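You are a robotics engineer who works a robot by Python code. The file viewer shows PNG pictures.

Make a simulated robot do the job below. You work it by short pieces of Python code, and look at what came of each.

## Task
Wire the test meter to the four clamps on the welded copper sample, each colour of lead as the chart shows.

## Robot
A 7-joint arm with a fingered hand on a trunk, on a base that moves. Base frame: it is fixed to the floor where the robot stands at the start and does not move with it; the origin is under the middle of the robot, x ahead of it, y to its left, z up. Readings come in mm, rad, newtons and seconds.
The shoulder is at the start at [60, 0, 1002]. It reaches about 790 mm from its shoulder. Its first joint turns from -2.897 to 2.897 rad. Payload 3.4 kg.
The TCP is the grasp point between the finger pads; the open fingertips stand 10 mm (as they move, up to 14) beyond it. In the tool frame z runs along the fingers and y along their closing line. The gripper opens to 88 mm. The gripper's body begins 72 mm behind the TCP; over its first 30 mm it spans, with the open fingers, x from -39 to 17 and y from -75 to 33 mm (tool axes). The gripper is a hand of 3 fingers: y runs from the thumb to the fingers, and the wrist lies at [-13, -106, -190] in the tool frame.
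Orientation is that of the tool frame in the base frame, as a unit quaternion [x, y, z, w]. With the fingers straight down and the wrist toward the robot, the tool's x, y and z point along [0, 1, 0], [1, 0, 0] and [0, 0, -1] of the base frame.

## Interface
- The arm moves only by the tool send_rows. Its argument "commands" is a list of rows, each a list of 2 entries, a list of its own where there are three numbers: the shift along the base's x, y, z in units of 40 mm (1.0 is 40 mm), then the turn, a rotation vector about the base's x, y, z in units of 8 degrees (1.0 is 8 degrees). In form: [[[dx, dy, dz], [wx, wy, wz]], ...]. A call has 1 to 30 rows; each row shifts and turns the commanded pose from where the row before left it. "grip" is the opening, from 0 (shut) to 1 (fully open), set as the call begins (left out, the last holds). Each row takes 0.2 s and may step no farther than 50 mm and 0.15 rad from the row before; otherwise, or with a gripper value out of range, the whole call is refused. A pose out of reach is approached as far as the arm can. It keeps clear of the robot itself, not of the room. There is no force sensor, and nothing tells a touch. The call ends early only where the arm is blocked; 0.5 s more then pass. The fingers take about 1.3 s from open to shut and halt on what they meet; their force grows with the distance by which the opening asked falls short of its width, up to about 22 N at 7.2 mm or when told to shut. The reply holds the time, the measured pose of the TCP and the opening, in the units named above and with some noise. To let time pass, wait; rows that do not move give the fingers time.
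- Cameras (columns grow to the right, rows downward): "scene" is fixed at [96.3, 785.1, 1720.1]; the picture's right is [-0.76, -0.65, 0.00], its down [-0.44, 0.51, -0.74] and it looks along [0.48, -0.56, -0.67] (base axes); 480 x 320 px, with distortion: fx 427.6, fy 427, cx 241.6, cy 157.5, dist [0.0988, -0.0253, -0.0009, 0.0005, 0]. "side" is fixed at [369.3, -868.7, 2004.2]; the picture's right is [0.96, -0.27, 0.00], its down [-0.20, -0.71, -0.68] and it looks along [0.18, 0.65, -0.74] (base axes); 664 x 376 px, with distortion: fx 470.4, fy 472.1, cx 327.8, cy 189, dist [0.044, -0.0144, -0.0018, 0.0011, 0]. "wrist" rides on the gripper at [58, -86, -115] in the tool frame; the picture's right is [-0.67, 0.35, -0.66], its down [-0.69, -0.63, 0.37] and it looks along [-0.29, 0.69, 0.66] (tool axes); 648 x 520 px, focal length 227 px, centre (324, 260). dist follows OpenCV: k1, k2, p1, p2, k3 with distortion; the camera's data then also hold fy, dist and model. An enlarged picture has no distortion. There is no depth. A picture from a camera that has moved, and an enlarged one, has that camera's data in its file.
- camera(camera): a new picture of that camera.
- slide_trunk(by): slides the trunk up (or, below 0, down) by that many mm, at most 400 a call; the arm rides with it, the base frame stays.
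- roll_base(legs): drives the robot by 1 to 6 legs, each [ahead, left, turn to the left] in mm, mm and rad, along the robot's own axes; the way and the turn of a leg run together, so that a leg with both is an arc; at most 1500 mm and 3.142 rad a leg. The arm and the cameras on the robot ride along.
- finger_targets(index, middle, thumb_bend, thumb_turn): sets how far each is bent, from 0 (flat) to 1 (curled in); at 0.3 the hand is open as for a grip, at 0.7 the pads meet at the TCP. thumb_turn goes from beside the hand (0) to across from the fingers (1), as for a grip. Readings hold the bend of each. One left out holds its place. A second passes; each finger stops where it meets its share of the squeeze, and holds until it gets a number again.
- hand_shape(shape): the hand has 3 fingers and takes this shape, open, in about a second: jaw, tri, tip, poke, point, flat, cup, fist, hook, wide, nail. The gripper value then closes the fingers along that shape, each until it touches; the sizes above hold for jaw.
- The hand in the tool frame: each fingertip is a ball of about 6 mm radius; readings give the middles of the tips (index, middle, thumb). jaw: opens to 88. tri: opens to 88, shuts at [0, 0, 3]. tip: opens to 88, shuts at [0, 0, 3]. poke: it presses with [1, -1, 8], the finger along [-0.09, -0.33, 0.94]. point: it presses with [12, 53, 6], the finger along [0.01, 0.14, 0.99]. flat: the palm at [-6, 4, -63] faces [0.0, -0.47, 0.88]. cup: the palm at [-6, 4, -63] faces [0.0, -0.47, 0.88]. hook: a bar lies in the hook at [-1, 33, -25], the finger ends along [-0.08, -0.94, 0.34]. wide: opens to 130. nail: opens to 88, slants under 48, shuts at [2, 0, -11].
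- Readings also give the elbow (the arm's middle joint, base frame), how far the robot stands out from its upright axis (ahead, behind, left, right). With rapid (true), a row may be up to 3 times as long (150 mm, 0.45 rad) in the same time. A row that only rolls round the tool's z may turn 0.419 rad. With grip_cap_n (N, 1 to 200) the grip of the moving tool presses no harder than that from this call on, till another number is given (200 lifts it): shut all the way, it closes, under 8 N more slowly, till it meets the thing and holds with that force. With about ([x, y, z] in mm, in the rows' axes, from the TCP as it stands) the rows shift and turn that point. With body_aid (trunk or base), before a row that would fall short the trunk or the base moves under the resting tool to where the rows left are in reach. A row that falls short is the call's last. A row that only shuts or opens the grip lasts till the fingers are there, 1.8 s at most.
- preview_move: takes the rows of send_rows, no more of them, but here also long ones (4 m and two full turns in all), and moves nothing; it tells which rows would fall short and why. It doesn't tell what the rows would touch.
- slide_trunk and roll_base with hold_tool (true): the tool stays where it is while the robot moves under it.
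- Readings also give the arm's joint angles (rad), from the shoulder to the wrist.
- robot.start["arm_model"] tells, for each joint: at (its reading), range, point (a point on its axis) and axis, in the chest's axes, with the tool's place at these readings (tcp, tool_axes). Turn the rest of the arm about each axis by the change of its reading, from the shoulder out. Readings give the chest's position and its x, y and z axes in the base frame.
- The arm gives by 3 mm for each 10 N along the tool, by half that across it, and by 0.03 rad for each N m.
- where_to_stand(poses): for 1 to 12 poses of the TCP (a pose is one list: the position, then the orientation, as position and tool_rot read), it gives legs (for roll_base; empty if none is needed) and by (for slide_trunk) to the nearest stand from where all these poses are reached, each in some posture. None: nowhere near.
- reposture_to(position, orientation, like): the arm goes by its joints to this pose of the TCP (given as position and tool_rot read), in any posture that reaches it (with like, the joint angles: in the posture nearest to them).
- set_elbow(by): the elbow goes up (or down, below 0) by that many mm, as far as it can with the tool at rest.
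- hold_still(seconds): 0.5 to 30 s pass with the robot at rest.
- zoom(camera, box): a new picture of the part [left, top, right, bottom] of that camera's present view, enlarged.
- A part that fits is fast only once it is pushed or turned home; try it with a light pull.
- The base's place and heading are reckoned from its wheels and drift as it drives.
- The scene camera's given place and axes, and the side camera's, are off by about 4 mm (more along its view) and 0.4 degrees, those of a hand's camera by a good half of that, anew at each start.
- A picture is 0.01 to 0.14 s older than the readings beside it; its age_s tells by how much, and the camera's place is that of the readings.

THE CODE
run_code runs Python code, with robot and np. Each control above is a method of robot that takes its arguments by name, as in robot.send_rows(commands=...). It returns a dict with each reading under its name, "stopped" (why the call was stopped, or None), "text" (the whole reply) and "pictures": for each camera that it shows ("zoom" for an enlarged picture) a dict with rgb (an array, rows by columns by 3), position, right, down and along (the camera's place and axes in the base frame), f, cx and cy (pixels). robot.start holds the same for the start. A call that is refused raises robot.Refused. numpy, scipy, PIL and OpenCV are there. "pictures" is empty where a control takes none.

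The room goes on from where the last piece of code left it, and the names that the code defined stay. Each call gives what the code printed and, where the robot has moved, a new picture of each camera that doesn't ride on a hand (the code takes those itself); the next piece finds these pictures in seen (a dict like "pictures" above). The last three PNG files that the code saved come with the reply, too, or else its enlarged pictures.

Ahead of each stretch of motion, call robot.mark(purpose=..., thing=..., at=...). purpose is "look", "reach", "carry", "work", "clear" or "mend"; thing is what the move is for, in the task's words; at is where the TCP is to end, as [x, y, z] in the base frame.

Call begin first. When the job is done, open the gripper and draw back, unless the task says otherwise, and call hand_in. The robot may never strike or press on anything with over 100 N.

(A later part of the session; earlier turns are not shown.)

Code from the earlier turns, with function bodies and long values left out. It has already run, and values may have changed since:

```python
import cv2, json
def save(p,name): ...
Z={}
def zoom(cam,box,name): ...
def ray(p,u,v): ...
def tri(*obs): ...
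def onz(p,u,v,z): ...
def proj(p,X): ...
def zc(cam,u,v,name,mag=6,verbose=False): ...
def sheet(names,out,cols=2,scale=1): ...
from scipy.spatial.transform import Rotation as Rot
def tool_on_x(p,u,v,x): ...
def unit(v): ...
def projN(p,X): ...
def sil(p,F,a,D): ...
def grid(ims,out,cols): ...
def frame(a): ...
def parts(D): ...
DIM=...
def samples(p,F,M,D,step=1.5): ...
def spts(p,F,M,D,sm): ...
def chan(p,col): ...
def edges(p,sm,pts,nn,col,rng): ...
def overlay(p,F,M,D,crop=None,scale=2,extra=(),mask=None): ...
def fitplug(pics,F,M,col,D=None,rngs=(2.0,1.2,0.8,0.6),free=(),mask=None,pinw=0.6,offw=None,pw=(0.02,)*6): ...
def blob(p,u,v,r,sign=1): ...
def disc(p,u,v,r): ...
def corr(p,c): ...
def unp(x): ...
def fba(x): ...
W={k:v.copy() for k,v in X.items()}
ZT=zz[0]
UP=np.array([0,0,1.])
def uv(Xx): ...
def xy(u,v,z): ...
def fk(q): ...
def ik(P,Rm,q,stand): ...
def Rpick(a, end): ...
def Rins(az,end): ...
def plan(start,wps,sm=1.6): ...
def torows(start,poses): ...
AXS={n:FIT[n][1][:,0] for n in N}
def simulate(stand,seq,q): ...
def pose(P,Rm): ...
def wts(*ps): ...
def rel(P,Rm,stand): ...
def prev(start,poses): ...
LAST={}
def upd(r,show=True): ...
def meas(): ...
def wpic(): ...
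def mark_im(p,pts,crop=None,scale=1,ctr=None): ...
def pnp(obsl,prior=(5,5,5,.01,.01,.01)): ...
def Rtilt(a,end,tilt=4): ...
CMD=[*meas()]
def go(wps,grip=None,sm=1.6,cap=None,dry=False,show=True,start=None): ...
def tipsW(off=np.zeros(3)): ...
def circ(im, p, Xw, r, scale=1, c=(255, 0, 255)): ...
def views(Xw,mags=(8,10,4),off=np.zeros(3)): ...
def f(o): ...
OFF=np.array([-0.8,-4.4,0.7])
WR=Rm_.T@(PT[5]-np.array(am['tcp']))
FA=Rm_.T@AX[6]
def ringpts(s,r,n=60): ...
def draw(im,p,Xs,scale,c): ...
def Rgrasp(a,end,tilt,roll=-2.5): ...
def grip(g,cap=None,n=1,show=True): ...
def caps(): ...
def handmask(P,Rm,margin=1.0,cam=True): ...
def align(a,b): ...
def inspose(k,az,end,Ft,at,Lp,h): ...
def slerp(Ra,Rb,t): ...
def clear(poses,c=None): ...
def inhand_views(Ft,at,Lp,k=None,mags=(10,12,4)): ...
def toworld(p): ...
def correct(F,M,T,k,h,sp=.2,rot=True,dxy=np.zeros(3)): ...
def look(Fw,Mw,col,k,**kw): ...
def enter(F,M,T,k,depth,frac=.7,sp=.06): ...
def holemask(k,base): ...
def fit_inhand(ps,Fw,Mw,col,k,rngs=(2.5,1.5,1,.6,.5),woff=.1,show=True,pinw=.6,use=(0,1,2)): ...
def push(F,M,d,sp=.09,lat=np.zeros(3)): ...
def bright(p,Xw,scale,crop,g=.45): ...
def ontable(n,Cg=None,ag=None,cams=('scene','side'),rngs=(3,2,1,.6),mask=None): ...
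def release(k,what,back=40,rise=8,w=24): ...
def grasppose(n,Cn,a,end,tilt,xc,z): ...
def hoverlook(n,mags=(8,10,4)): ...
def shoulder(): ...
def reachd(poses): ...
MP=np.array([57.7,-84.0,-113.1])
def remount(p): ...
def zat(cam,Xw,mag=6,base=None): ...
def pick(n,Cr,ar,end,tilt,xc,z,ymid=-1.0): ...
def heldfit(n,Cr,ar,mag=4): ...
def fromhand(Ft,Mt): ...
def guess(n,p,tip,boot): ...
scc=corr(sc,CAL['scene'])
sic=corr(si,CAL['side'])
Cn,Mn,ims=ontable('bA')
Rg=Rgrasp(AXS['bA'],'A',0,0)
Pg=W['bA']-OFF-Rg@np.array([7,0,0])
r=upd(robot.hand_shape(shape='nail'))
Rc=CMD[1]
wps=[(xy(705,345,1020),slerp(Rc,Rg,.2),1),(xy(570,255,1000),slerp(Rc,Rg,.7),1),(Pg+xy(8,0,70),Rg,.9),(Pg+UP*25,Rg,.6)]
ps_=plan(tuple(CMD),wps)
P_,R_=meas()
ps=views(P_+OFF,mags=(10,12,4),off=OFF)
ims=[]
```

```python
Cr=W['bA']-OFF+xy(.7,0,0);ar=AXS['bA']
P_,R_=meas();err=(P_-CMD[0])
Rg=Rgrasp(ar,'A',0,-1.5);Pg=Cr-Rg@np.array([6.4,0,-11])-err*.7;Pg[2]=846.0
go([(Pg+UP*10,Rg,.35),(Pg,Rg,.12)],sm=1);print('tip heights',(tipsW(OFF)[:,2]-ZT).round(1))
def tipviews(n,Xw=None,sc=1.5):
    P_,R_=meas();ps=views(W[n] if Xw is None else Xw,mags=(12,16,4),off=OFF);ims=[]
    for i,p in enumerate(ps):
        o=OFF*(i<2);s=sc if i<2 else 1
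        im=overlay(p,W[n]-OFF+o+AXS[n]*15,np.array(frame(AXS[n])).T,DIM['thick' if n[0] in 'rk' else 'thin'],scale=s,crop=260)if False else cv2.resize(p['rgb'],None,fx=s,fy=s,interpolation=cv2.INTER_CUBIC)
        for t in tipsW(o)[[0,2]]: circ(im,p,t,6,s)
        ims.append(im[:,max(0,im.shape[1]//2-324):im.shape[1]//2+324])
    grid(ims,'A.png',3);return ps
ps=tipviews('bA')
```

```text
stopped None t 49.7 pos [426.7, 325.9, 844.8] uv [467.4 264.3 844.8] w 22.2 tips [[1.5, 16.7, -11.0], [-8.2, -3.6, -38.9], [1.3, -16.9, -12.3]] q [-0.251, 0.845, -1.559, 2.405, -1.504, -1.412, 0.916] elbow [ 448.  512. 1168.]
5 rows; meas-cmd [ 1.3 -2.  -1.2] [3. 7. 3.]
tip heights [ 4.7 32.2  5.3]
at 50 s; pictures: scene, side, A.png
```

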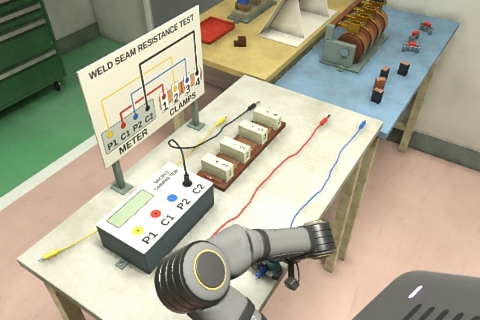

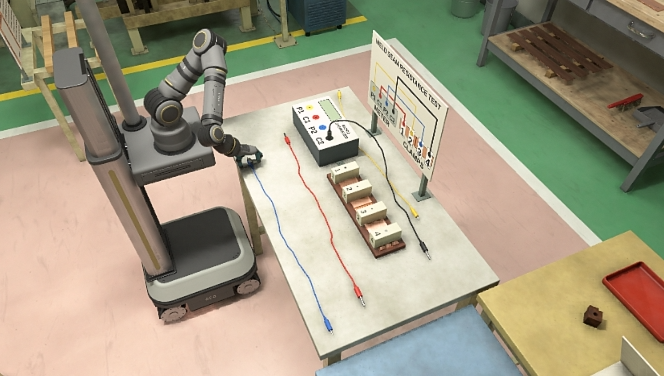

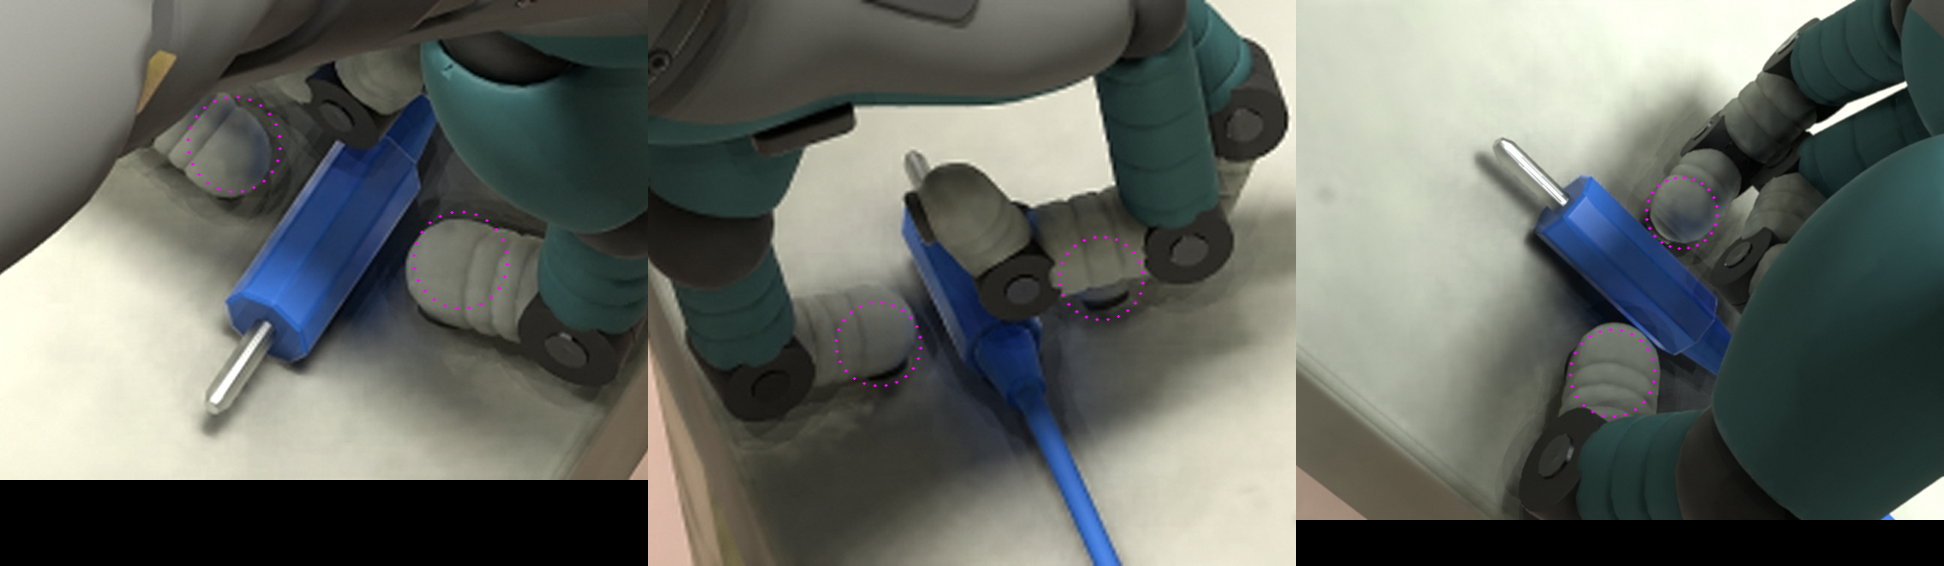

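```python
go([(CMD[0]-UP*1.5,CMD[1],.1)],sm=.3);print('tip heights',(tipsW(OFF)[:,2]-ZT).round(1))
grip(0.0,cap=5);print(LAST['bend'],'tip heights',(tipsW(OFF)[:,2]-ZT).round(1))
ps=tipviews('bA')
```

```text
stopped None t 50.2 pos [426.6, 326.0, 844.3] uv [467.3 264.4 844.3] w 22.1 tips [[1.5, 16.7, -11.0], [-8.2, -3.6, -38.9], [1.3, -16.9, -12.3]] q [-0.25, 0.845, -1.557, 2.405, -1.503, -1.41, 0.913] elbow [ 448.  512. 1168.]
1 rows; meas-cmd [ 1.2 -1.9 -0.2] [3. 7. 3.]
tip heights [ 4.2 31.7  4.8]
stopped None t 51.1 pos [426.7, 327.1, 845.2] uv [467.5 265.5 845.2] w 11.5 tips [[2.6, 9.6, -11.9], [-8.2, -3.6, -38.9], [0.9, -13.4, -11.6]] q [-0.25, 0.845, -1.557, 2.407, -1.504, -1.41, 0.913] elbow [ 448.  512. 1168.]
[0.74, 0.93, 0.5, 1.0] tip heights [ 5.9 32.6  5.1]
at 51 s; pictures: scene, side, A.png
```

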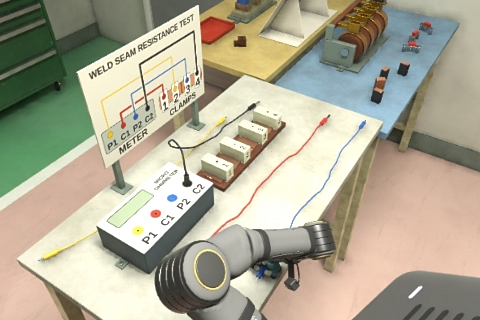

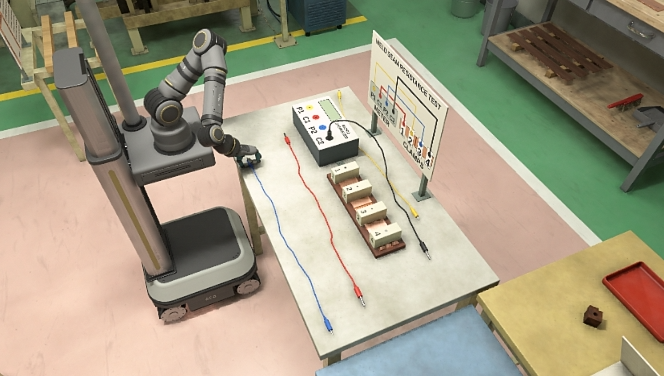

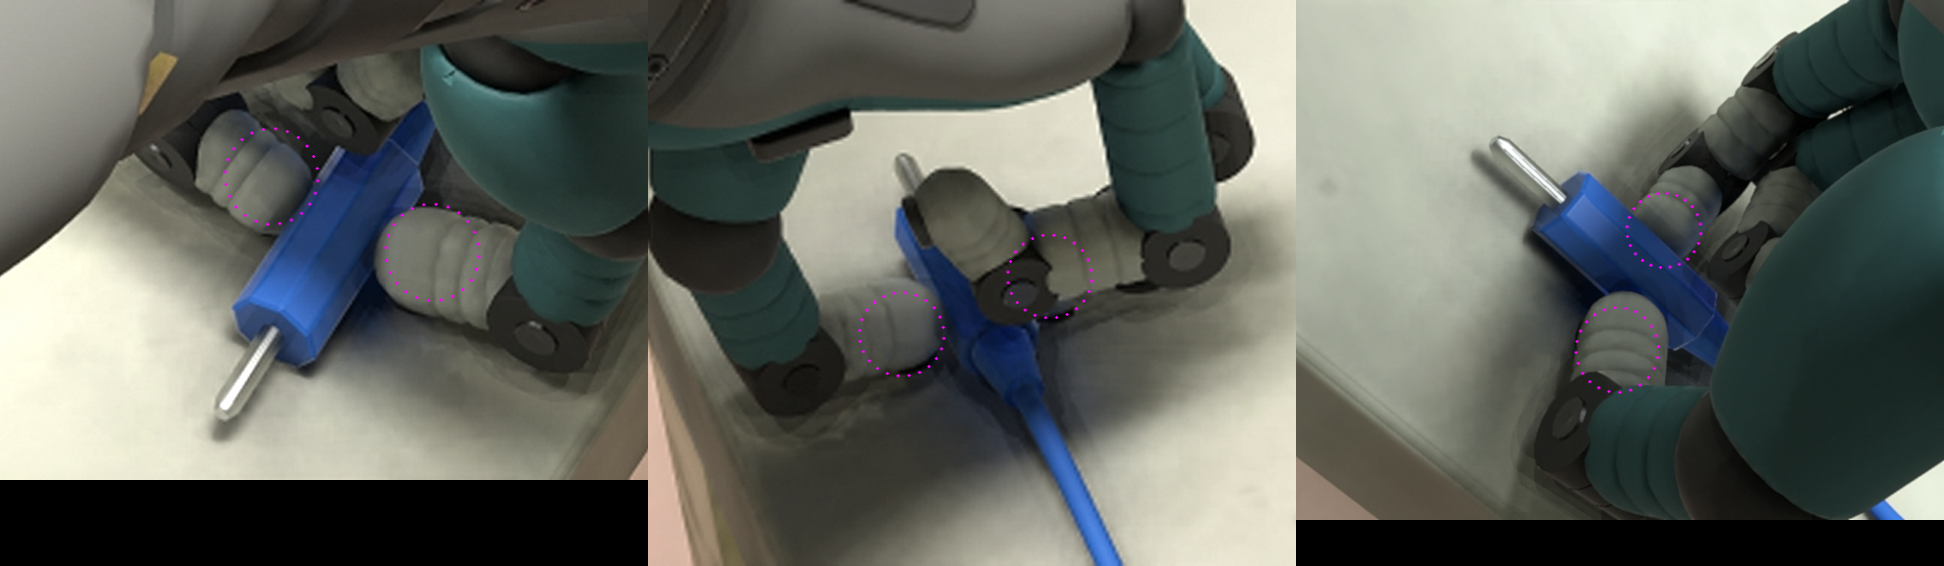

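```python
caps_jaw=caps
def caps():
    if LAST['shape']!='nail': return caps_jaw()
    i,m,t=[np.array(x,float) for x in LAST['fingertips']]
    ch=[[(i,6.3),(i+[1,14,-1],7),(np.array([6,41+(i[1]-10)*.4,-35]),8),(np.array([8,27,-66.]),9),(np.array([0,-45,-105.]),14)],
        [(m,6.3),(m+[-1,9,12],7),(np.array([-12,29,-28.]),8),(np.array([-14,27,-68.]),9),(np.array([-22,-45,-105.]),14)],
        [(t,6.5),(t+[0.5,-18,-2],8.3),(np.array([3,-29+(t[1]+13)*.5,-42]),10.5),(np.array([4,-25,-58.]),13.5),(np.array([4,-20,-75.]),11)],
        [(WR+FA*75,36),(WR,42)]]
    out=[]
    for c in ch:
        for (a,ra),(b,rb) in zip(c[:-1],c[1:]):
            for s in np.linspace(0,1,int(np.linalg.norm(b-a)/3)+2): out.append(np.r_[a+(b-a)*s,ra+(rb-ra)*s])
    return np.array(out)
P_,R_=meas();Mw=np.array(frame(AXS['bA'])).T;Ft=R_.T@(W['bA']+xy(0,1,0)+Mw[:,0]*15-OFF-P_);Mt=R_.T@Mw;print(Ft)
Pi,Ri=inspose('P2',-30,'A',Ft,Mt[:,0],13.5,10)
robot.mark(purpose='carry',thing="blue lead's plug to socket P2",at=list(map(float,Pi-UP*23.5)))
go([(CMD[0]+UP*24,CMD[1],.18)],sm=.5)
def held(Ft,Mt,col,use=(0,1,2),rngs=(3,2,1.5,1,.6,.5)):
    D=DIM['thick' if col in 'rk' else 'thin'];P,Rm=meas();Fw,Mw=fromhand(Ft,Mt);mk=handmask(P+OFF,Rm)
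    ps=inhand_views(Ft,Mt[:,0],0);ps[2]=toworld(ps[2]);Z['ps']=ps
    F,M,_,rms,pq,tot=fitplug([ps[i] for i in use],Fw,Mw,col,rngs=rngs,mask=mk,offw=[[.3,.3,30][i] for i in use],pw=(.05,)*3+(.05,.03,.03),pinw=.5)
    Ft,Mt=Rm.T@(F-OFF-P),Rm.T@M;print('in hand',Ft.round(1),Mt[:,0].round(3),'rms %.2f'%rms,tot.round(1).tolist())
    grid([overlay(p,F,M,D,scale=7/(p['f']/((F-p['position'])@p['along'])),crop=250,mask=mk) for p in pq],'A.png',3);return Ft,Mt
Ft,Mt=held(Ft,Mt,'b')
```

```text
[ 22.96180197  -0.84209903 -11.39837773]
stopped None t 52.4 pos [425.7, 325.9, 868.0] uv [466.4 264.4 868. ] w 7.6 tips [[2.9, 8.0, -10.5], [-6.2, -3.0, -48.1], [1.7, -11.3, -11.7]] q [-0.3, 0.838, -1.649, 2.391, -1.557, -1.449, 0.967] elbow [ 446.  524. 1179.]
4 rows; meas-cmd [ 0.3 -2.  -0.5] [ 5. -3.  3.]
in hand [ 20.9  -1.1 -11.8] [ 1.    -0.007  0.018] rms 0.09 [[-1.2, 2.0], [-0.2, -0.8], [0.0, 0.0]]
at 52 s; pictures: scene, side, A.png
```

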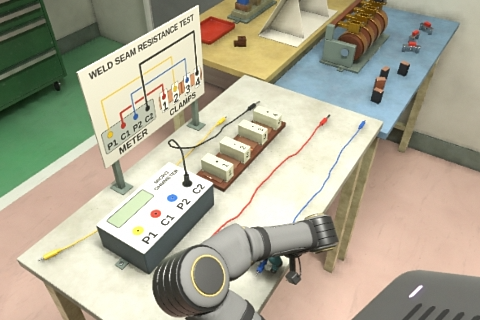

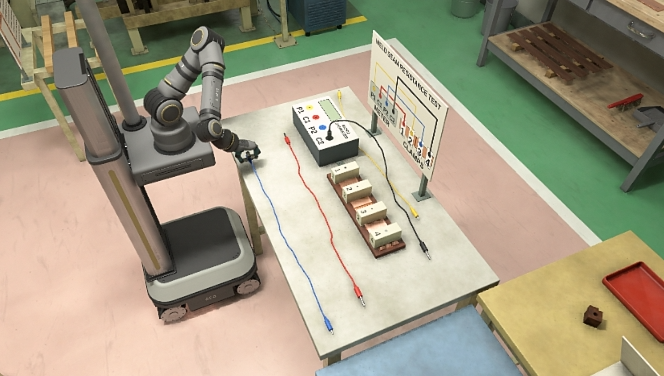

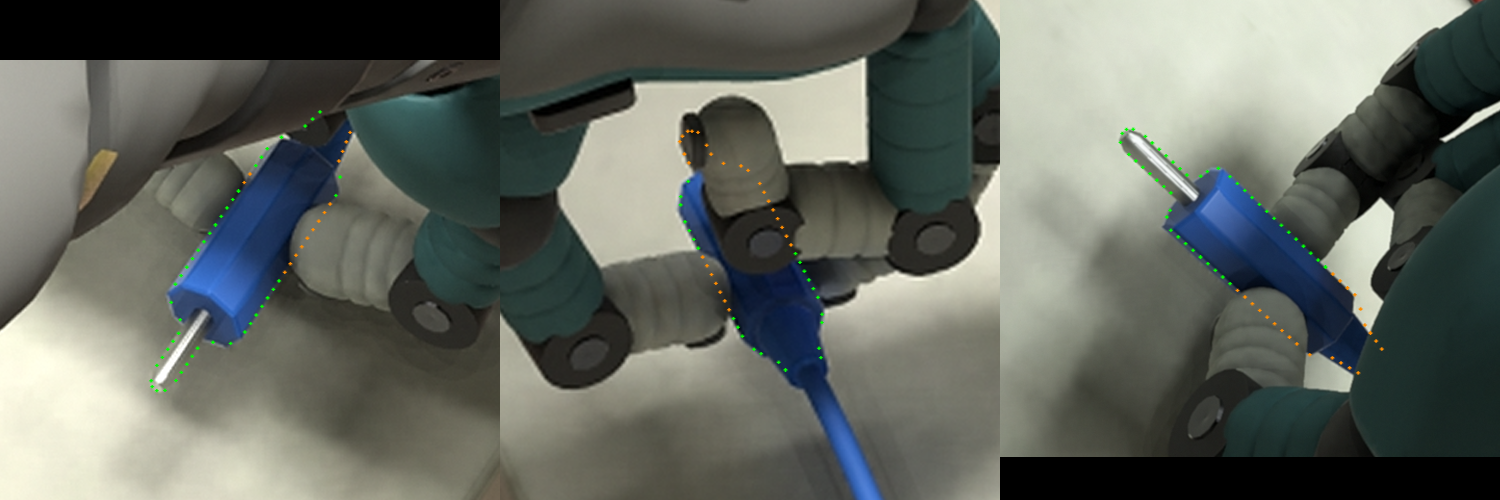

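```python
def vis(k,az,end,Ft,Mt,col,h=3):
    D=DIM['thick' if col in 'rk' else 'thin'];P,Rm=inspose(k,az,end,Ft,Mt[:,0],D['Lp'],h);mk=handmask(P+OFF,Rm,margin=1.5)
    Xs=np.array([W[k]+UP*(h+t) for t in(0,4,8,D['Lp'],D['Lp']+6)]+[W[k]])
    wc={'position':P+OFF+Rm@MP}
    return ' '.join(''.join(str(int(x)) for x in mk(c,Xs)) for c in(scc,sic,wc))
for az in range(-60,31,10): print(az,vis('P2',az,'A',Ft,Mt,'b'),clear([inspose('P2',az,'A',Ft,Mt[:,0],13.5,-13.5)]))
```

```text
-60 111111 111101 111111 {'meter': [4]}
-50 000000 111101 111111 {'meter': [4]}
-40 000000 110001 111111 {'meter': [4]}
-30 000000 000001 111111 {'meter': [4]}
-20 010000 000000 111111 {'meter': [4]}
-10 000000 000000 111111 {'meter': [4]}
0 000000 000000 111111 {'meter': [4]}
10 000000 000000 111111 {'meter': [4]}
20 000000 000010 111111 {'meter': [4]}
30 000000 000010 111111 {'meter': [4], '1': 14}
at 52 s; pictures: none, as the robot has not moved
```

```python
Pi,Ri=inspose('P2',-62,'A',Ft,Mt[:,0],13.5,10)
Pg,Rg=CMD
wps=[(Pg+xy(25,0,75),slerp(Rg,Ri,.05),.8),(xy(620,262,1015),slerp(Rg,Ri,.55),.9),(Pi+xy(-15,0,35),Ri,.9),(Pi,Ri,.35)]
ps_=plan(tuple(CMD),wps);print(reachd(ps_),clear(ps_))
if go(wps,cap=8):
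    print(LAST['bend'])
    F,M,T=look(*fromhand(Ft,Mt),'b','P2',rngs=(3,2,1.5,1,.6,.5))
```

```text
[274. 281. 290. 291. 288. 286. 285. 286. 288. 289. 289. 291. 296. 303.
 313. 323. 328. 333. 334.] {}
stopped None t 56.7 pos [700.4, 344.2, 977.7] uv [741.  244.9 977.7] w 6.4 tips [[3.7, 7.2, -11.0], [-7.1, -2.0, -49.4], [2.3, -11.8, -11.0]] q [-0.782, 1.758, -1.607, 2.138, 0.023, -0.918, 0.192] elbow [456. 657. 961.]
19 rows; meas-cmd [ 0.6 -2.6 -1.6] [0. 1. 2.]
[0.75, 1.0, 0.5, 1.0]
tip-hole uv [-2.78 -1.43  8.07] face [-1.54 -2.04 21.5 ] lean deg u,v [-5.3  2.6] rms 0.07 off [0.2 0.6] in tool [ 21.3  -2.3 -13.1] [ 0.996 -0.066 -0.064]
at 57 s; pictures: scene, side, A.png
```

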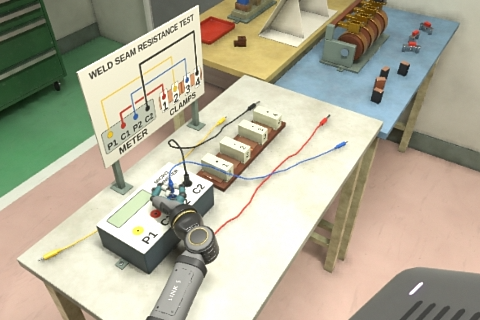

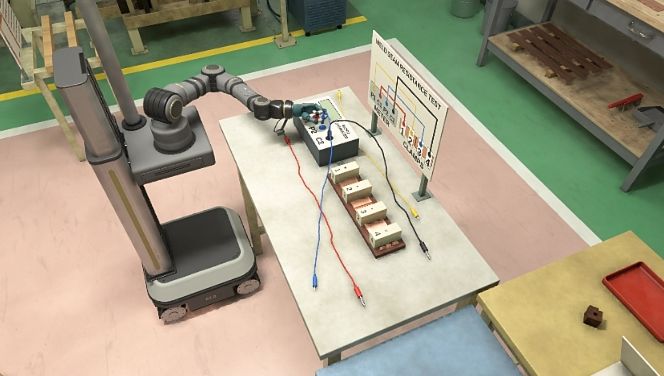

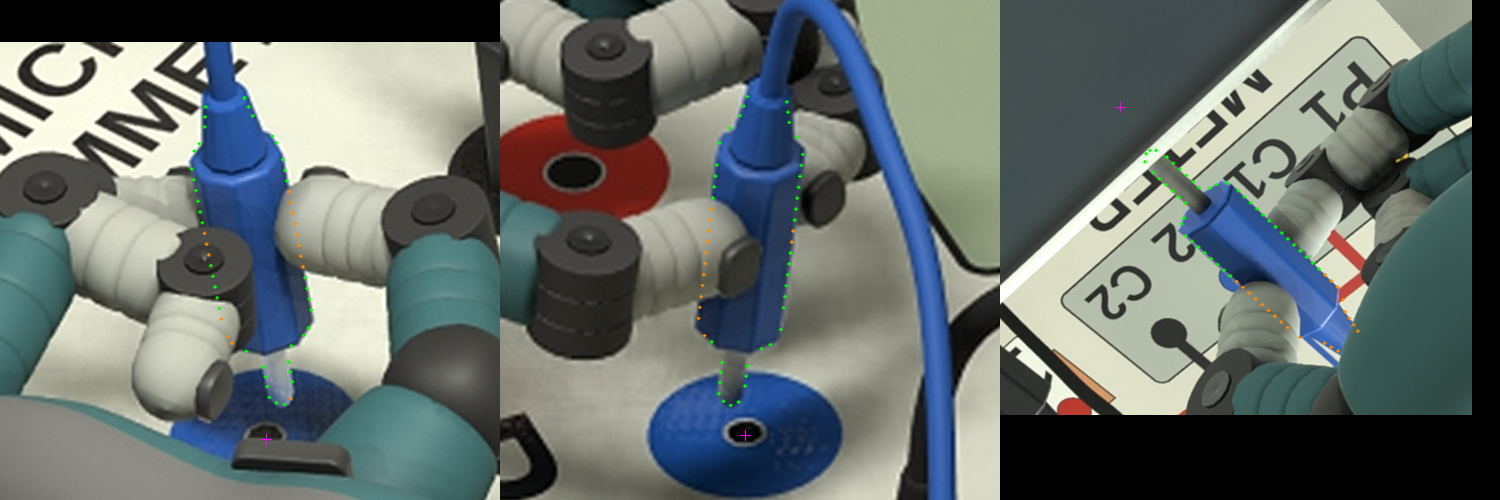

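```python
Fw,Mw=correct(F,M,T,'P2',3)
F,M,T=look(Fw,Mw,'b','P2',use=(0,1))
```

```text
stopped None t 58.3 pos [700.1, 347.9, 975.5] uv [741.2 248.6 975.5] w 6.3 tips [[2.9, 7.3, -11.0], [-7.1, -2.0, -49.4], [2.3, -11.8, -11.0]] q [-0.806, 1.812, -1.545, 2.14, 0.253, -0.885, 0.077] elbow [451. 658. 942.]
5 rows; meas-cmd [ 1.1 -1.8  0. ] [ 1. -2.  5.]
tip-hole uv [0.32 0.91 3.92] face [ 0.14  0.62 17.42] lean deg u,v [0.8 1.2] rms 0.07 off [ 0. -0.] in tool [ 22.   -2.9 -13.4] [ 0.996 -0.048 -0.079]
at 58 s; pictures: scene, side, A.png
```

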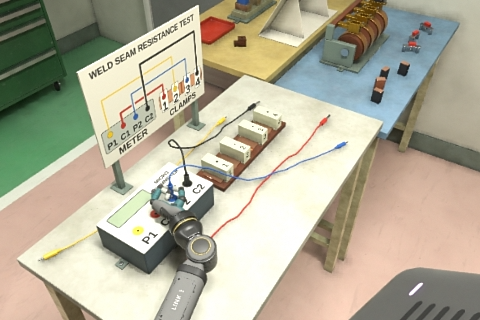

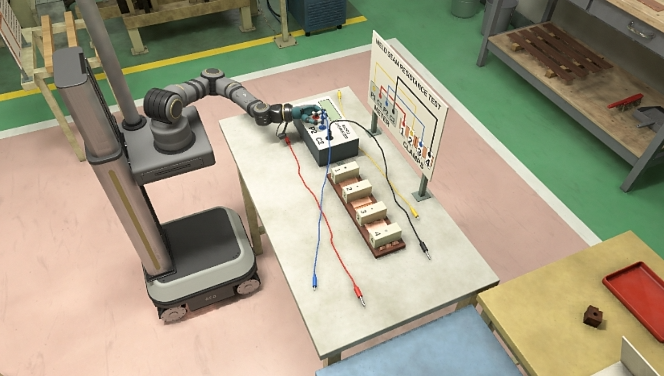

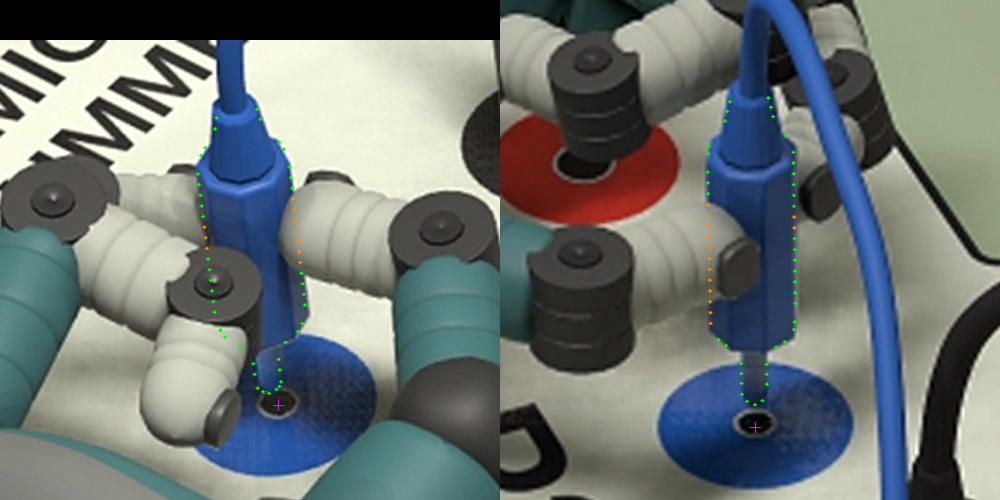

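```python
robot.mark(purpose='work',thing="press blue plug into P2",at=list(map(float,CMD[0]-UP*17.4)))
Fw,Mw=enter(F,M,T-xy(.1,.15,0),'P2',4,frac=0.3)
F,M,T=look(Fw,Mw,'b','P2',use=(0,1))
```

```text
stopped None t 59.6 pos [700.7, 347.9, 967.8] uv [741.8 248.5 967.8] w 6.2 tips [[2.9, 7.3, -11.0], [-7.1, -2.0, -49.4], [2.3, -11.8, -11.0]] q [-0.803, 1.754, -1.511, 2.136, 0.265, -0.899, -0.003] elbow [452. 658. 954.]
4 rows; meas-cmd [ 1.7 -1.3  0.2] [2. 2. 2.]
tip-hole uv [ 1.22  2.94 -2.97] face [ 0.81  1.93 10.48] lean deg u,v [1.7 4.3] rms 0.07 off [ 0. -0.] in tool [ 21.2  -2.  -14.5] [ 0.993  0.002 -0.117]
at 60 s; pictures: scene, side, A.png
```

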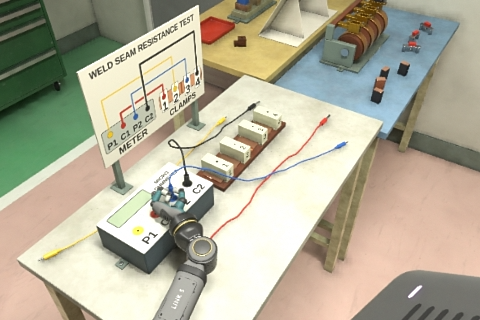

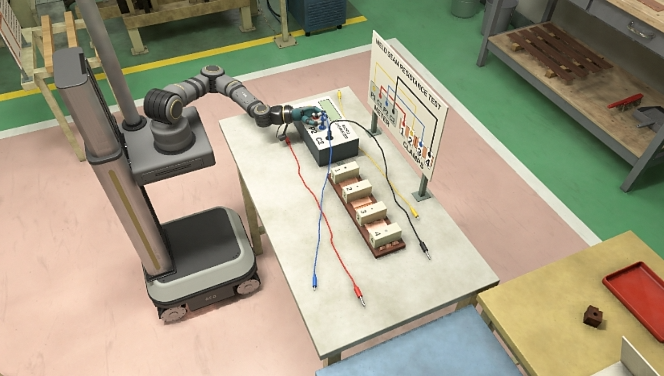

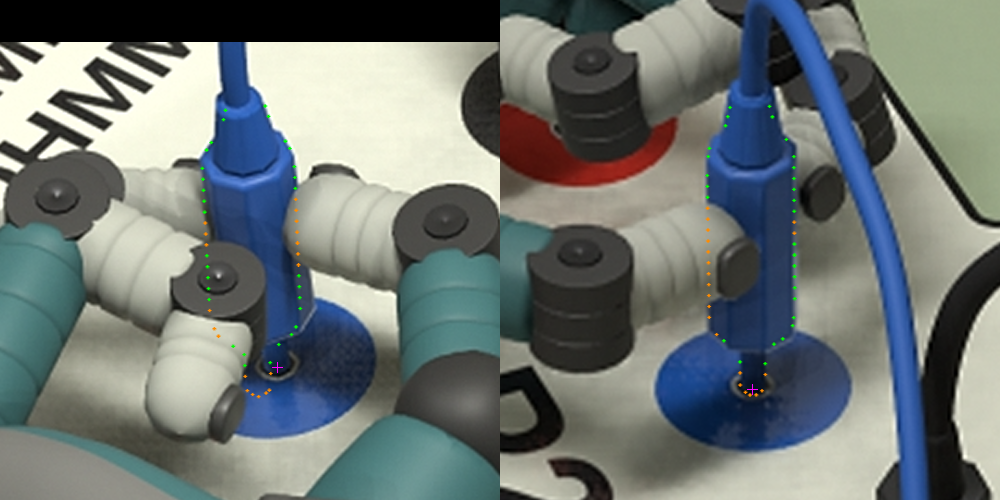

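```python
def pivot(P,Rm,deg,dz):
    t=np.array(LAST['fingertips']);c=(t[0]+t[2])/2;R2=Rm@Rot.from_euler('y',np.radians(deg)).as_matrix()
    return P+Rm@c-R2@c-UP*dz,R2
P1_,R1_=pivot(*CMD,1.5,4);P2_,R2_=pivot(*CMD,7,11.5)
print(clear([(P2_,R2_)]))
go([(P1_,R1_,.07),(P2_,R2_,.2)],sm=.6,cap=14)
def seatviews(k,tag=None):
    ps=views(W[k]+UP*15,mags=(12,14,2))[:2]; return ps
def gapfit(ps,k,col,g0=0.5,show=True):
    """upright plug in its hole: find the height of its shoulder from the upper body's outline"""
    P,Rm=meas();mk0=handmask(P+OFF,Rm,margin=1.5);mk=lambda p,Xs:mk0(p,Xs)*(Xs[:,2]>W[k][2]+(12 if k[0] in 'PC' else 1))
    best=None
    for roll in range(0,45,9):
        M=np.array(frame(-UP)).T@Rot.from_euler('x',np.radians(roll)).as_matrix()
        F,M,D,rms,pq,_=fitplug(ps,W[k]+UP*g0,M,col,rngs=(2,1,.6),mask=mk,pw=(1,1,.02,.02,.7,.7))
        if best is None or rms<best[0]: best=(rms,F,M,D)
    rms,F,M,D=best;print(k,'shoulder',uv(F-W[k]).round(2),'lean',np.degrees(uv(M[:,0])[:2]).round(1),'rms %.2f'%rms)
    return [overlay(p,F,M,D,scale=8/(p['f']/((F-p['position'])@p['along'])),crop=220,mask=mk,extra=[W[k]]) for p in ps]
pa=seatviews('P2');grid(gapfit(pa,'P2','b')+[bright(p,W['P2']+UP*12,2,220,.7) for p in pa],'A.png',4)
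```

```text
{'meter': [3], 'table': 24}
stopped None t 61.7 pos [700.9, 348.8, 956.4] uv [742.1 249.4 956.4] w 5.4 tips [[3.5, 7.5, -9.1], [-7.1, -2.0, -49.4], [-0.4, -11.1, -12.1]] q [-0.792, 1.651, -1.511, 2.138, 0.096, -0.913, 0.08] elbow [456. 662. 981.]
8 rows; meas-cmd [ 1.7 -0.2  1.7] [ 4.  2. -5.]
P2 shoulder [0.32 0.13 3.68] lean [-1.4 -1.5] rms 0.08
at 62 s; pictures: scene, side, A.png
```

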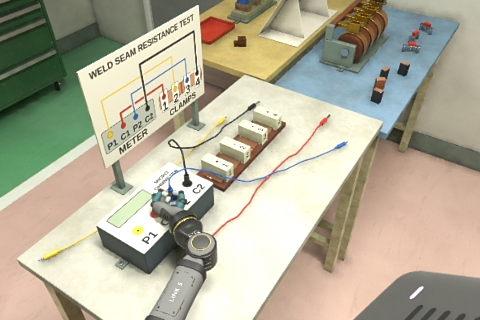

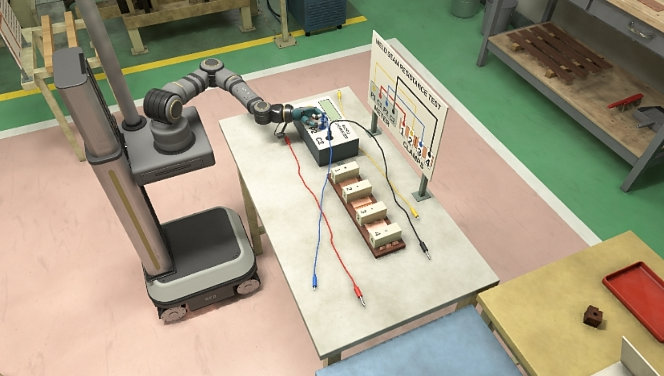

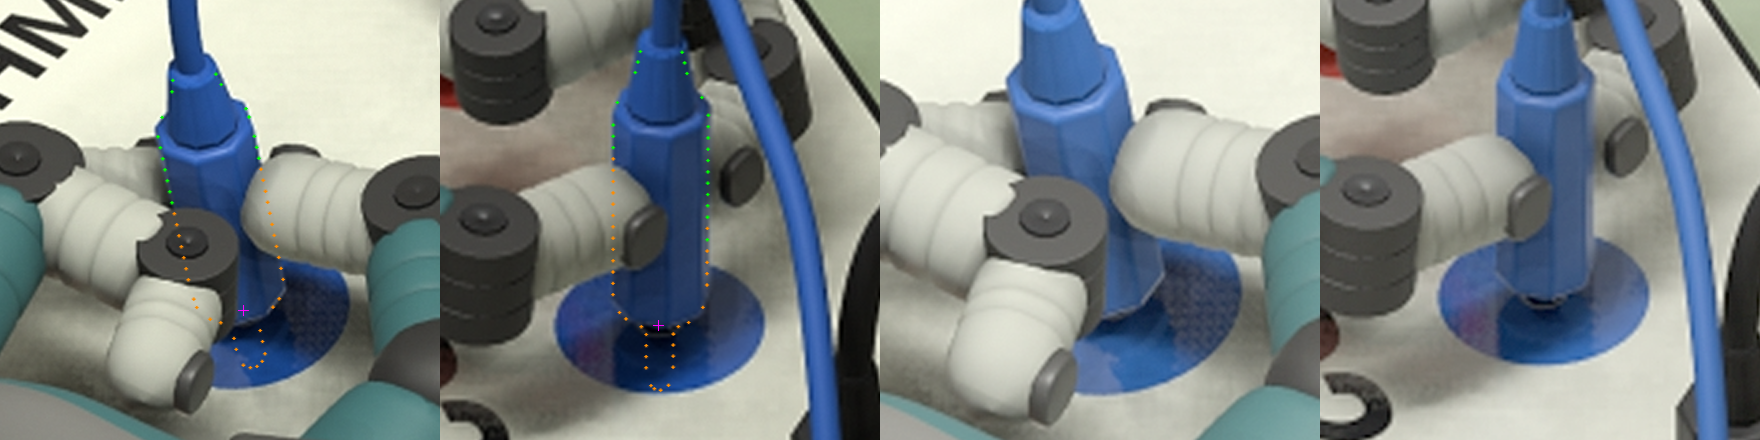

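```python
P2_,R2_=pivot(*CMD,4,5.0);print(clear([(P2_,R2_)]))
go([(P2_,R2_,.13)],sm=.6)
pa=seatviews('P2');grid(gapfit(pa,'P2','b')+[bright(p,W['P2']+UP*12,2,220,.7) for p in pa],'A.png',4)
```

```text
{'meter': [2]}
stopped None t 63.0 pos [700.4, 348.7, 952.1] uv [741.6 249.4 952.1] w 5.4 tips [[3.5, 7.5, -9.1], [-7.1, -2.0, -49.4], [1.1, -11.7, -12.2]] q [-0.782, 1.599, -1.513, 2.138, 0.007, -0.929, 0.124] elbow [457. 659. 990.]
5 rows; meas-cmd [ 1.1 -0.2  3.1] [-2. -5. -4.]
P2 shoulder [-0.03 -0.02 -0.31] lean [-0.3 -0.3] rms 0.06
at 63 s; pictures: scene, side, A.png
```

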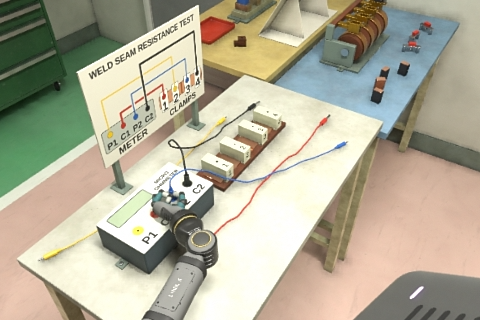

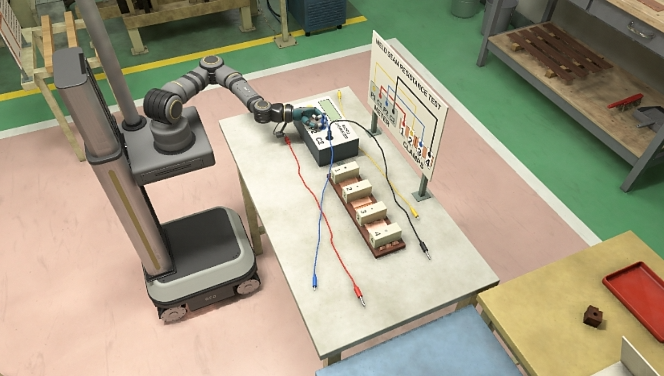

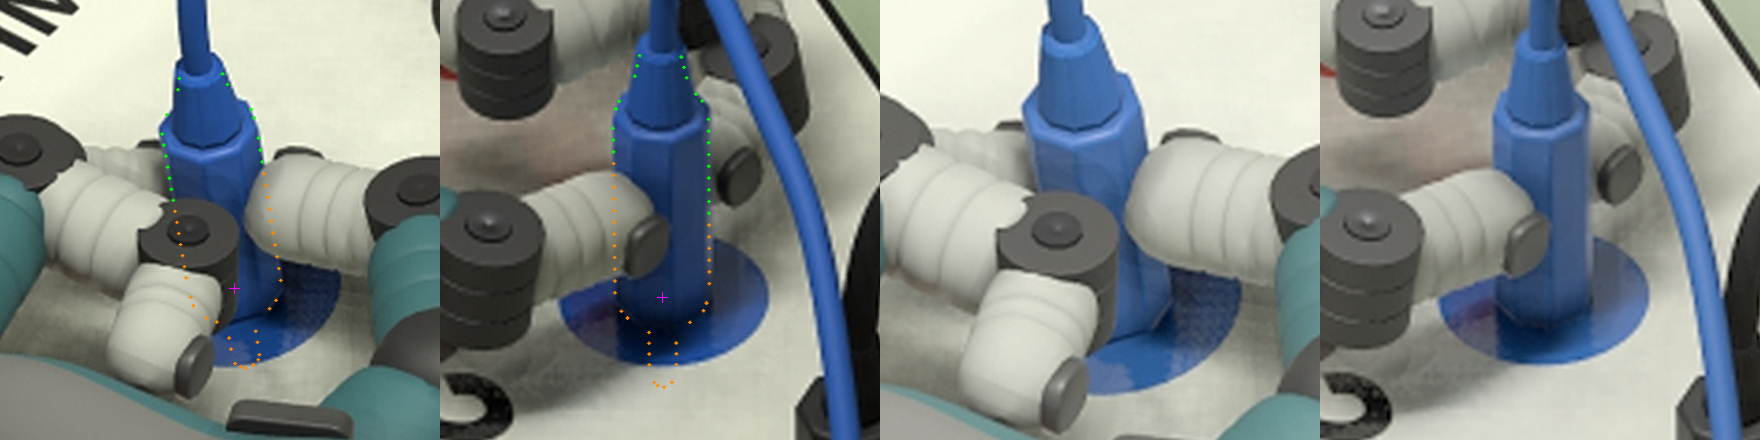

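```python
def pull(k,col,what,up=1.6):
    z=meas()[0][2]; tgt=CMD[0].copy(); tgt[2]=z+up
    robot.mark(purpose='work',thing="light pull on "+what,at=list(map(float,tgt)))
    go([(tgt,CMD[1],.08)],sm=.7)
    pb=seatviews(k); return gapfit(pb,k,col)
ims=pull('P2','b','blue plug in P2')
P_,R_=meas();p=zat('scene',P_+R_@np.array([0,15,-35]),7);p2=zat('side',P_+R_@np.array([0,15,-35]),10)
for pp in(p,p2):
    im=cv2.resize(pp['rgb'],None,fx=1.3,fy=1.3,interpolation=cv2.INTER_CUBIC)
    for c in caps()[::4]:
        if c[2]>-70: circ(im,pp,P_+OFF+R_@c[:3],c[3],1.3)
    ims.append(im)
grid(ims,'A.png',2)
```

```text
stopped None t 63.7 pos [700.8, 347.7, 953.8] uv [741.9 248.3 953.8] w 5.4 tips [[3.5, 7.5, -9.1], [-7.1, -2.0, -49.4], [1.1, -11.7, -12.2]] q [-0.78, 1.59, -1.518, 2.138, -0.009, -0.932, 0.127] elbow [459. 658. 995.]
3 rows; meas-cmd [ 1.5 -1.2  0.1] [ 1.  0. -4.]
P2 shoulder [-0.12 -0.04 -0.31] lean [-0.2  0.1] rms 0.06
at 64 s; pictures: scene, side, A.png
```

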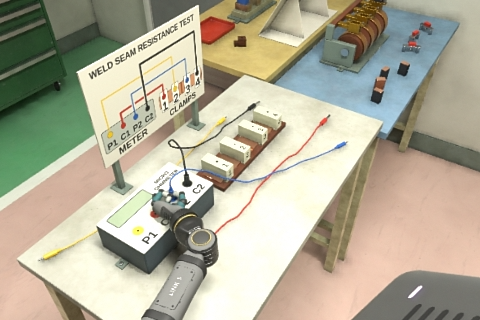

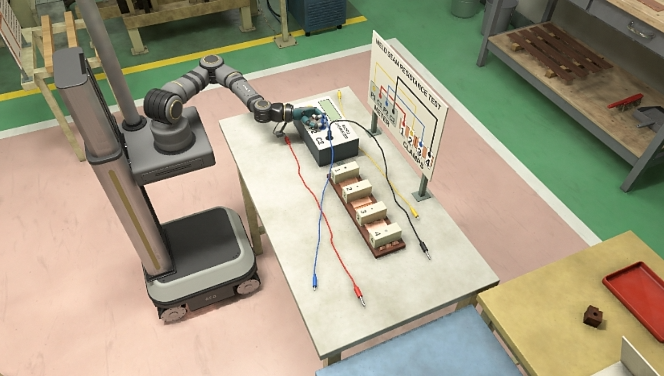

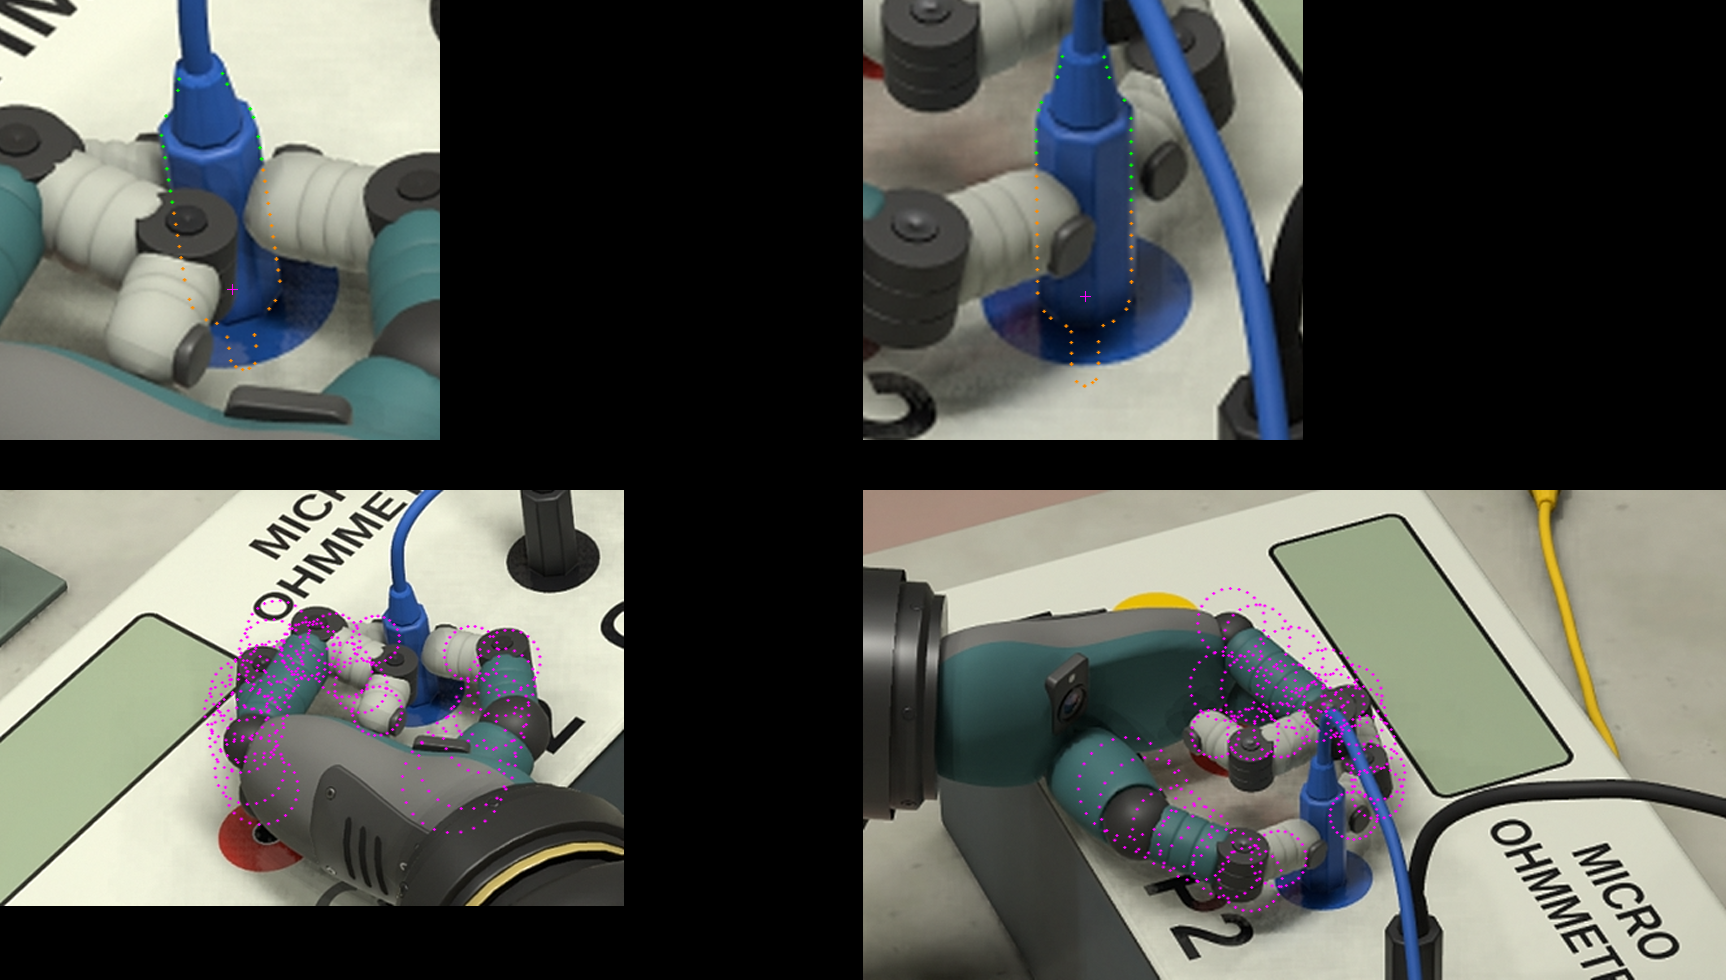

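```python
go([(CMD[0]+UP*.8,CMD[1],.08)],sm=.3,show=False);print('lag',(meas()[0]-CMD[0]).round(1));gapfit(seatviews('P2'),'P2','b')
def nailpose(n,end,tilt,back=10,z=844.0):
    Rg=Rgrasp(AXS[n],end,tilt,-1.5); s=1 if end=='A' else -1
    Pg=W[n]-AXS[n]*(15-back)-OFF-Rg@np.array([1.6,0,-11.5]); Pg[2]=z+11.5+(Rg@np.array([1.6,0,-11.5]))[2]*-1; return Pg,Rg
Pg,Rg=nailpose('rA','A',8);print(uv(Pg))
Pr=release('P2','blue plug in P2',back=26,rise=8,w=24)
Rc=CMD[1]
wps=[(Pr,Rc,.4),(xy(690,298,1000),slerp(Rc,Rg,.25),1),(xy(626,312,955),slerp(Rc,Rg,.85),1),(Pg+UP*65,Rg,.8),(Pg+UP*25,Rg,.6)]
ps_=plan(tuple(CMD),wps);print(reachd(ps_),clear(ps_))
robot.mark(purpose='reach',thing="red lead's plug for the meter",at=list(map(float,Pg)))
if go(wps): Cr,ar=hoverlook('rA')
```

```text
lag [ 1.  -2.3 -0.5]
P2 shoulder [-0.07 -0.05 -0.33] lean [-0.2  0.1] rms 0.06
[624.49712288 321.06404154 843.89314266]
width 25.2
[332. 320. 309. 302. 299. 301. 304. 309. 314. 320. 326. 332. 338. 341.
 344. 344. 340. 339.] {'meter': [9, 14, 23, 37, 51, 59, 58, 53, 49, 45, 40, 36, 32, 22, 13, 5, 5, 5], 'table': 22}
stopped None t 69.9 pos [574.5, 402.3, 867.9] uv [624.2 319.7 867.9] w 25.1 tips [[2.2, 18.1, -10.8], [-6.7, -3.7, -40.6], [1.8, -19.2, -11.5]] q [-0.447, 0.642, -1.3, 2.121, -1.56, -1.028, 1.511] elbow [ 410.  539. 1206.]
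18 rows; meas-cmd [-0.1 -1.4 -1. ] [7. 4. 1.]
rA wrist sees shift [ 0.8 -1.3 -0. ] axis [0.038 0.999 0.001] rms 0.06
at 70 s; pictures: scene, side, A.png
```

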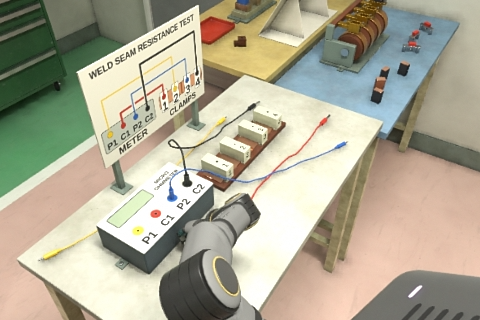

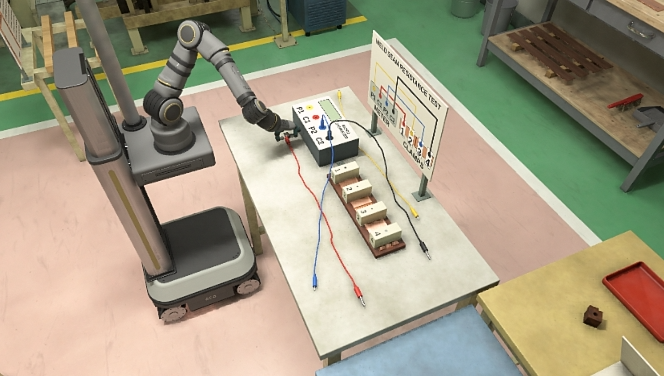

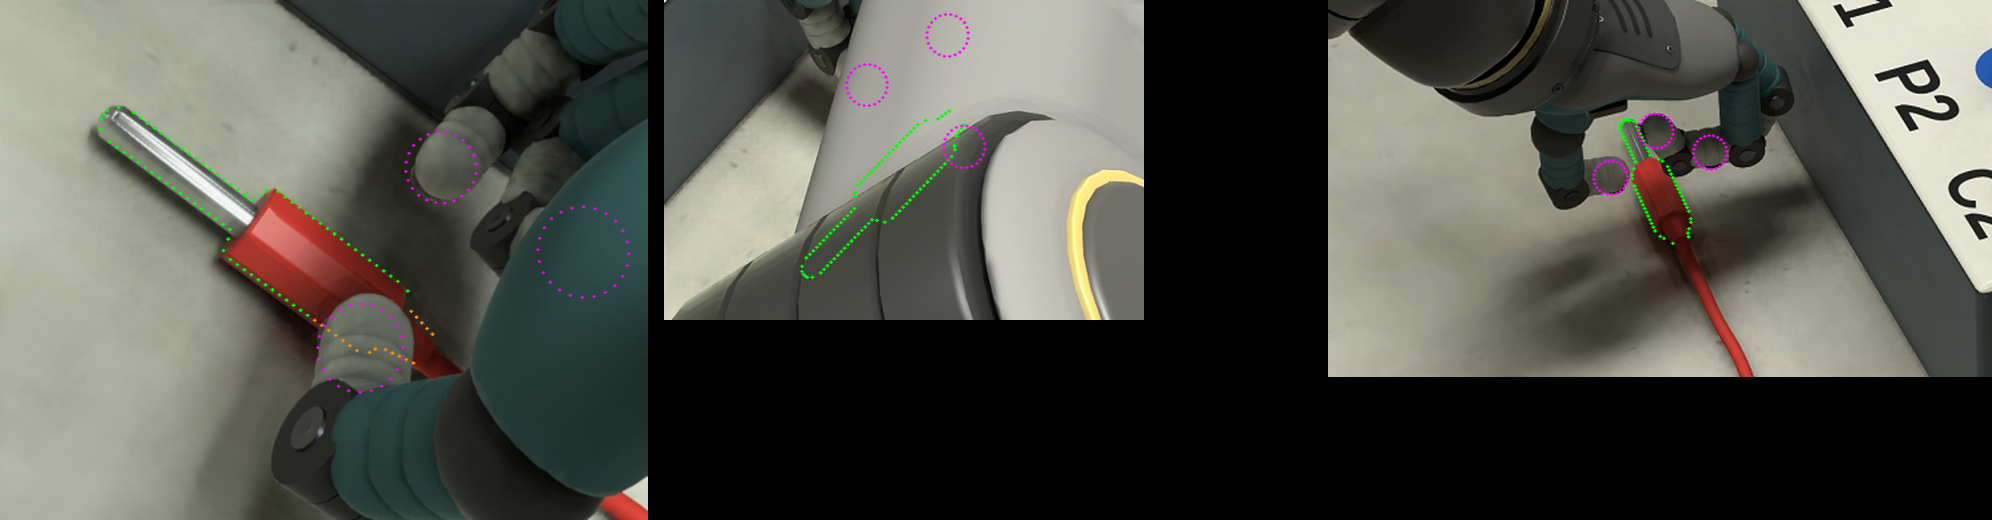

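```python
def nailpick(n,Cr,ar,end,tilt,back=10,z=843.9,cap=5):
    P,Rm=meas();err=P-CMD[0];t=np.array(LAST['fingertips']);c=(t[0]+t[2])/2
    Rg=Rgrasp(ar,end,tilt,-1.5);Pg=Cr-ar*(15-back)-Rg@np.array([c[0],-1,-11.5])-err*.6
    Pg[2]=z+11.5-(Rg@np.array([1.6,0,-11.5]))[2]-err[2]*.4
    go([(Pg+UP*10,Rg,.35),(Pg,Rg,.12)],sm=1);print('tip heights',(tipsW(OFF)[:,2]-ZT).round(1))
    grip(0.0,cap=cap,n=1);print(LAST['bend'],'tip heights',(tipsW(OFF)[:,2]-ZT).round(1))
    P,Rm=meas();Mw=np.array(frame(ar)).T;Ft=Rm.T@(Cr+ar*15-P);t=np.array(LAST['fingertips']);Ft[1]=(t[0,1]+t[2,1])/2
    return Ft,Rm.T@Mw
Cr=(Cr+W['rA']-OFF)/2
Ft,Mt=nailpick('rA',Cr,unit(ar+AXS['rA']),'A',8)
Ft,Mt=held(Ft,Mt,'r',use=(1,2))
```

```text
stopped None t 71.1 pos [575.8, 401.4, 845.1] uv [625.4 318.6 845.1] w 25.2 tips [[2.2, 18.1, -10.8], [-6.7, -3.7, -40.6], [1.7, -19.9, -11.5]] q [-0.377, 0.693, -1.213, 2.121, -1.482, -1.025, 1.438] elbow [ 427.  535. 1194.]
4 rows; meas-cmd [-0.4 -2.2  0.9] [5. 2. 0.]
tip heights [ 5.1 32.8  4.8]
stopped None t 72.1 pos [576.2, 401.3, 845.1] uv [625.8 318.5 845.1] w 12.9 tips [[2.8, 9.6, -10.3], [-6.7, -3.7, -40.6], [1.7, -14.4, -12.1]] q [-0.377, 0.693, -1.213, 2.119, -1.482, -1.025, 1.44] elbow [ 427.  535. 1194.]
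[0.73, 0.93, 0.5, 1.0] tip heights [ 4.5 32.8  5.5]
in hand [ 23.2  -2.5 -11.3] [ 0.989 -0.019  0.15 ] rms 0.05 [[0.8, 0.5], [-0.0, -0.0]]
at 72 s; pictures: scene, side, A.png
```

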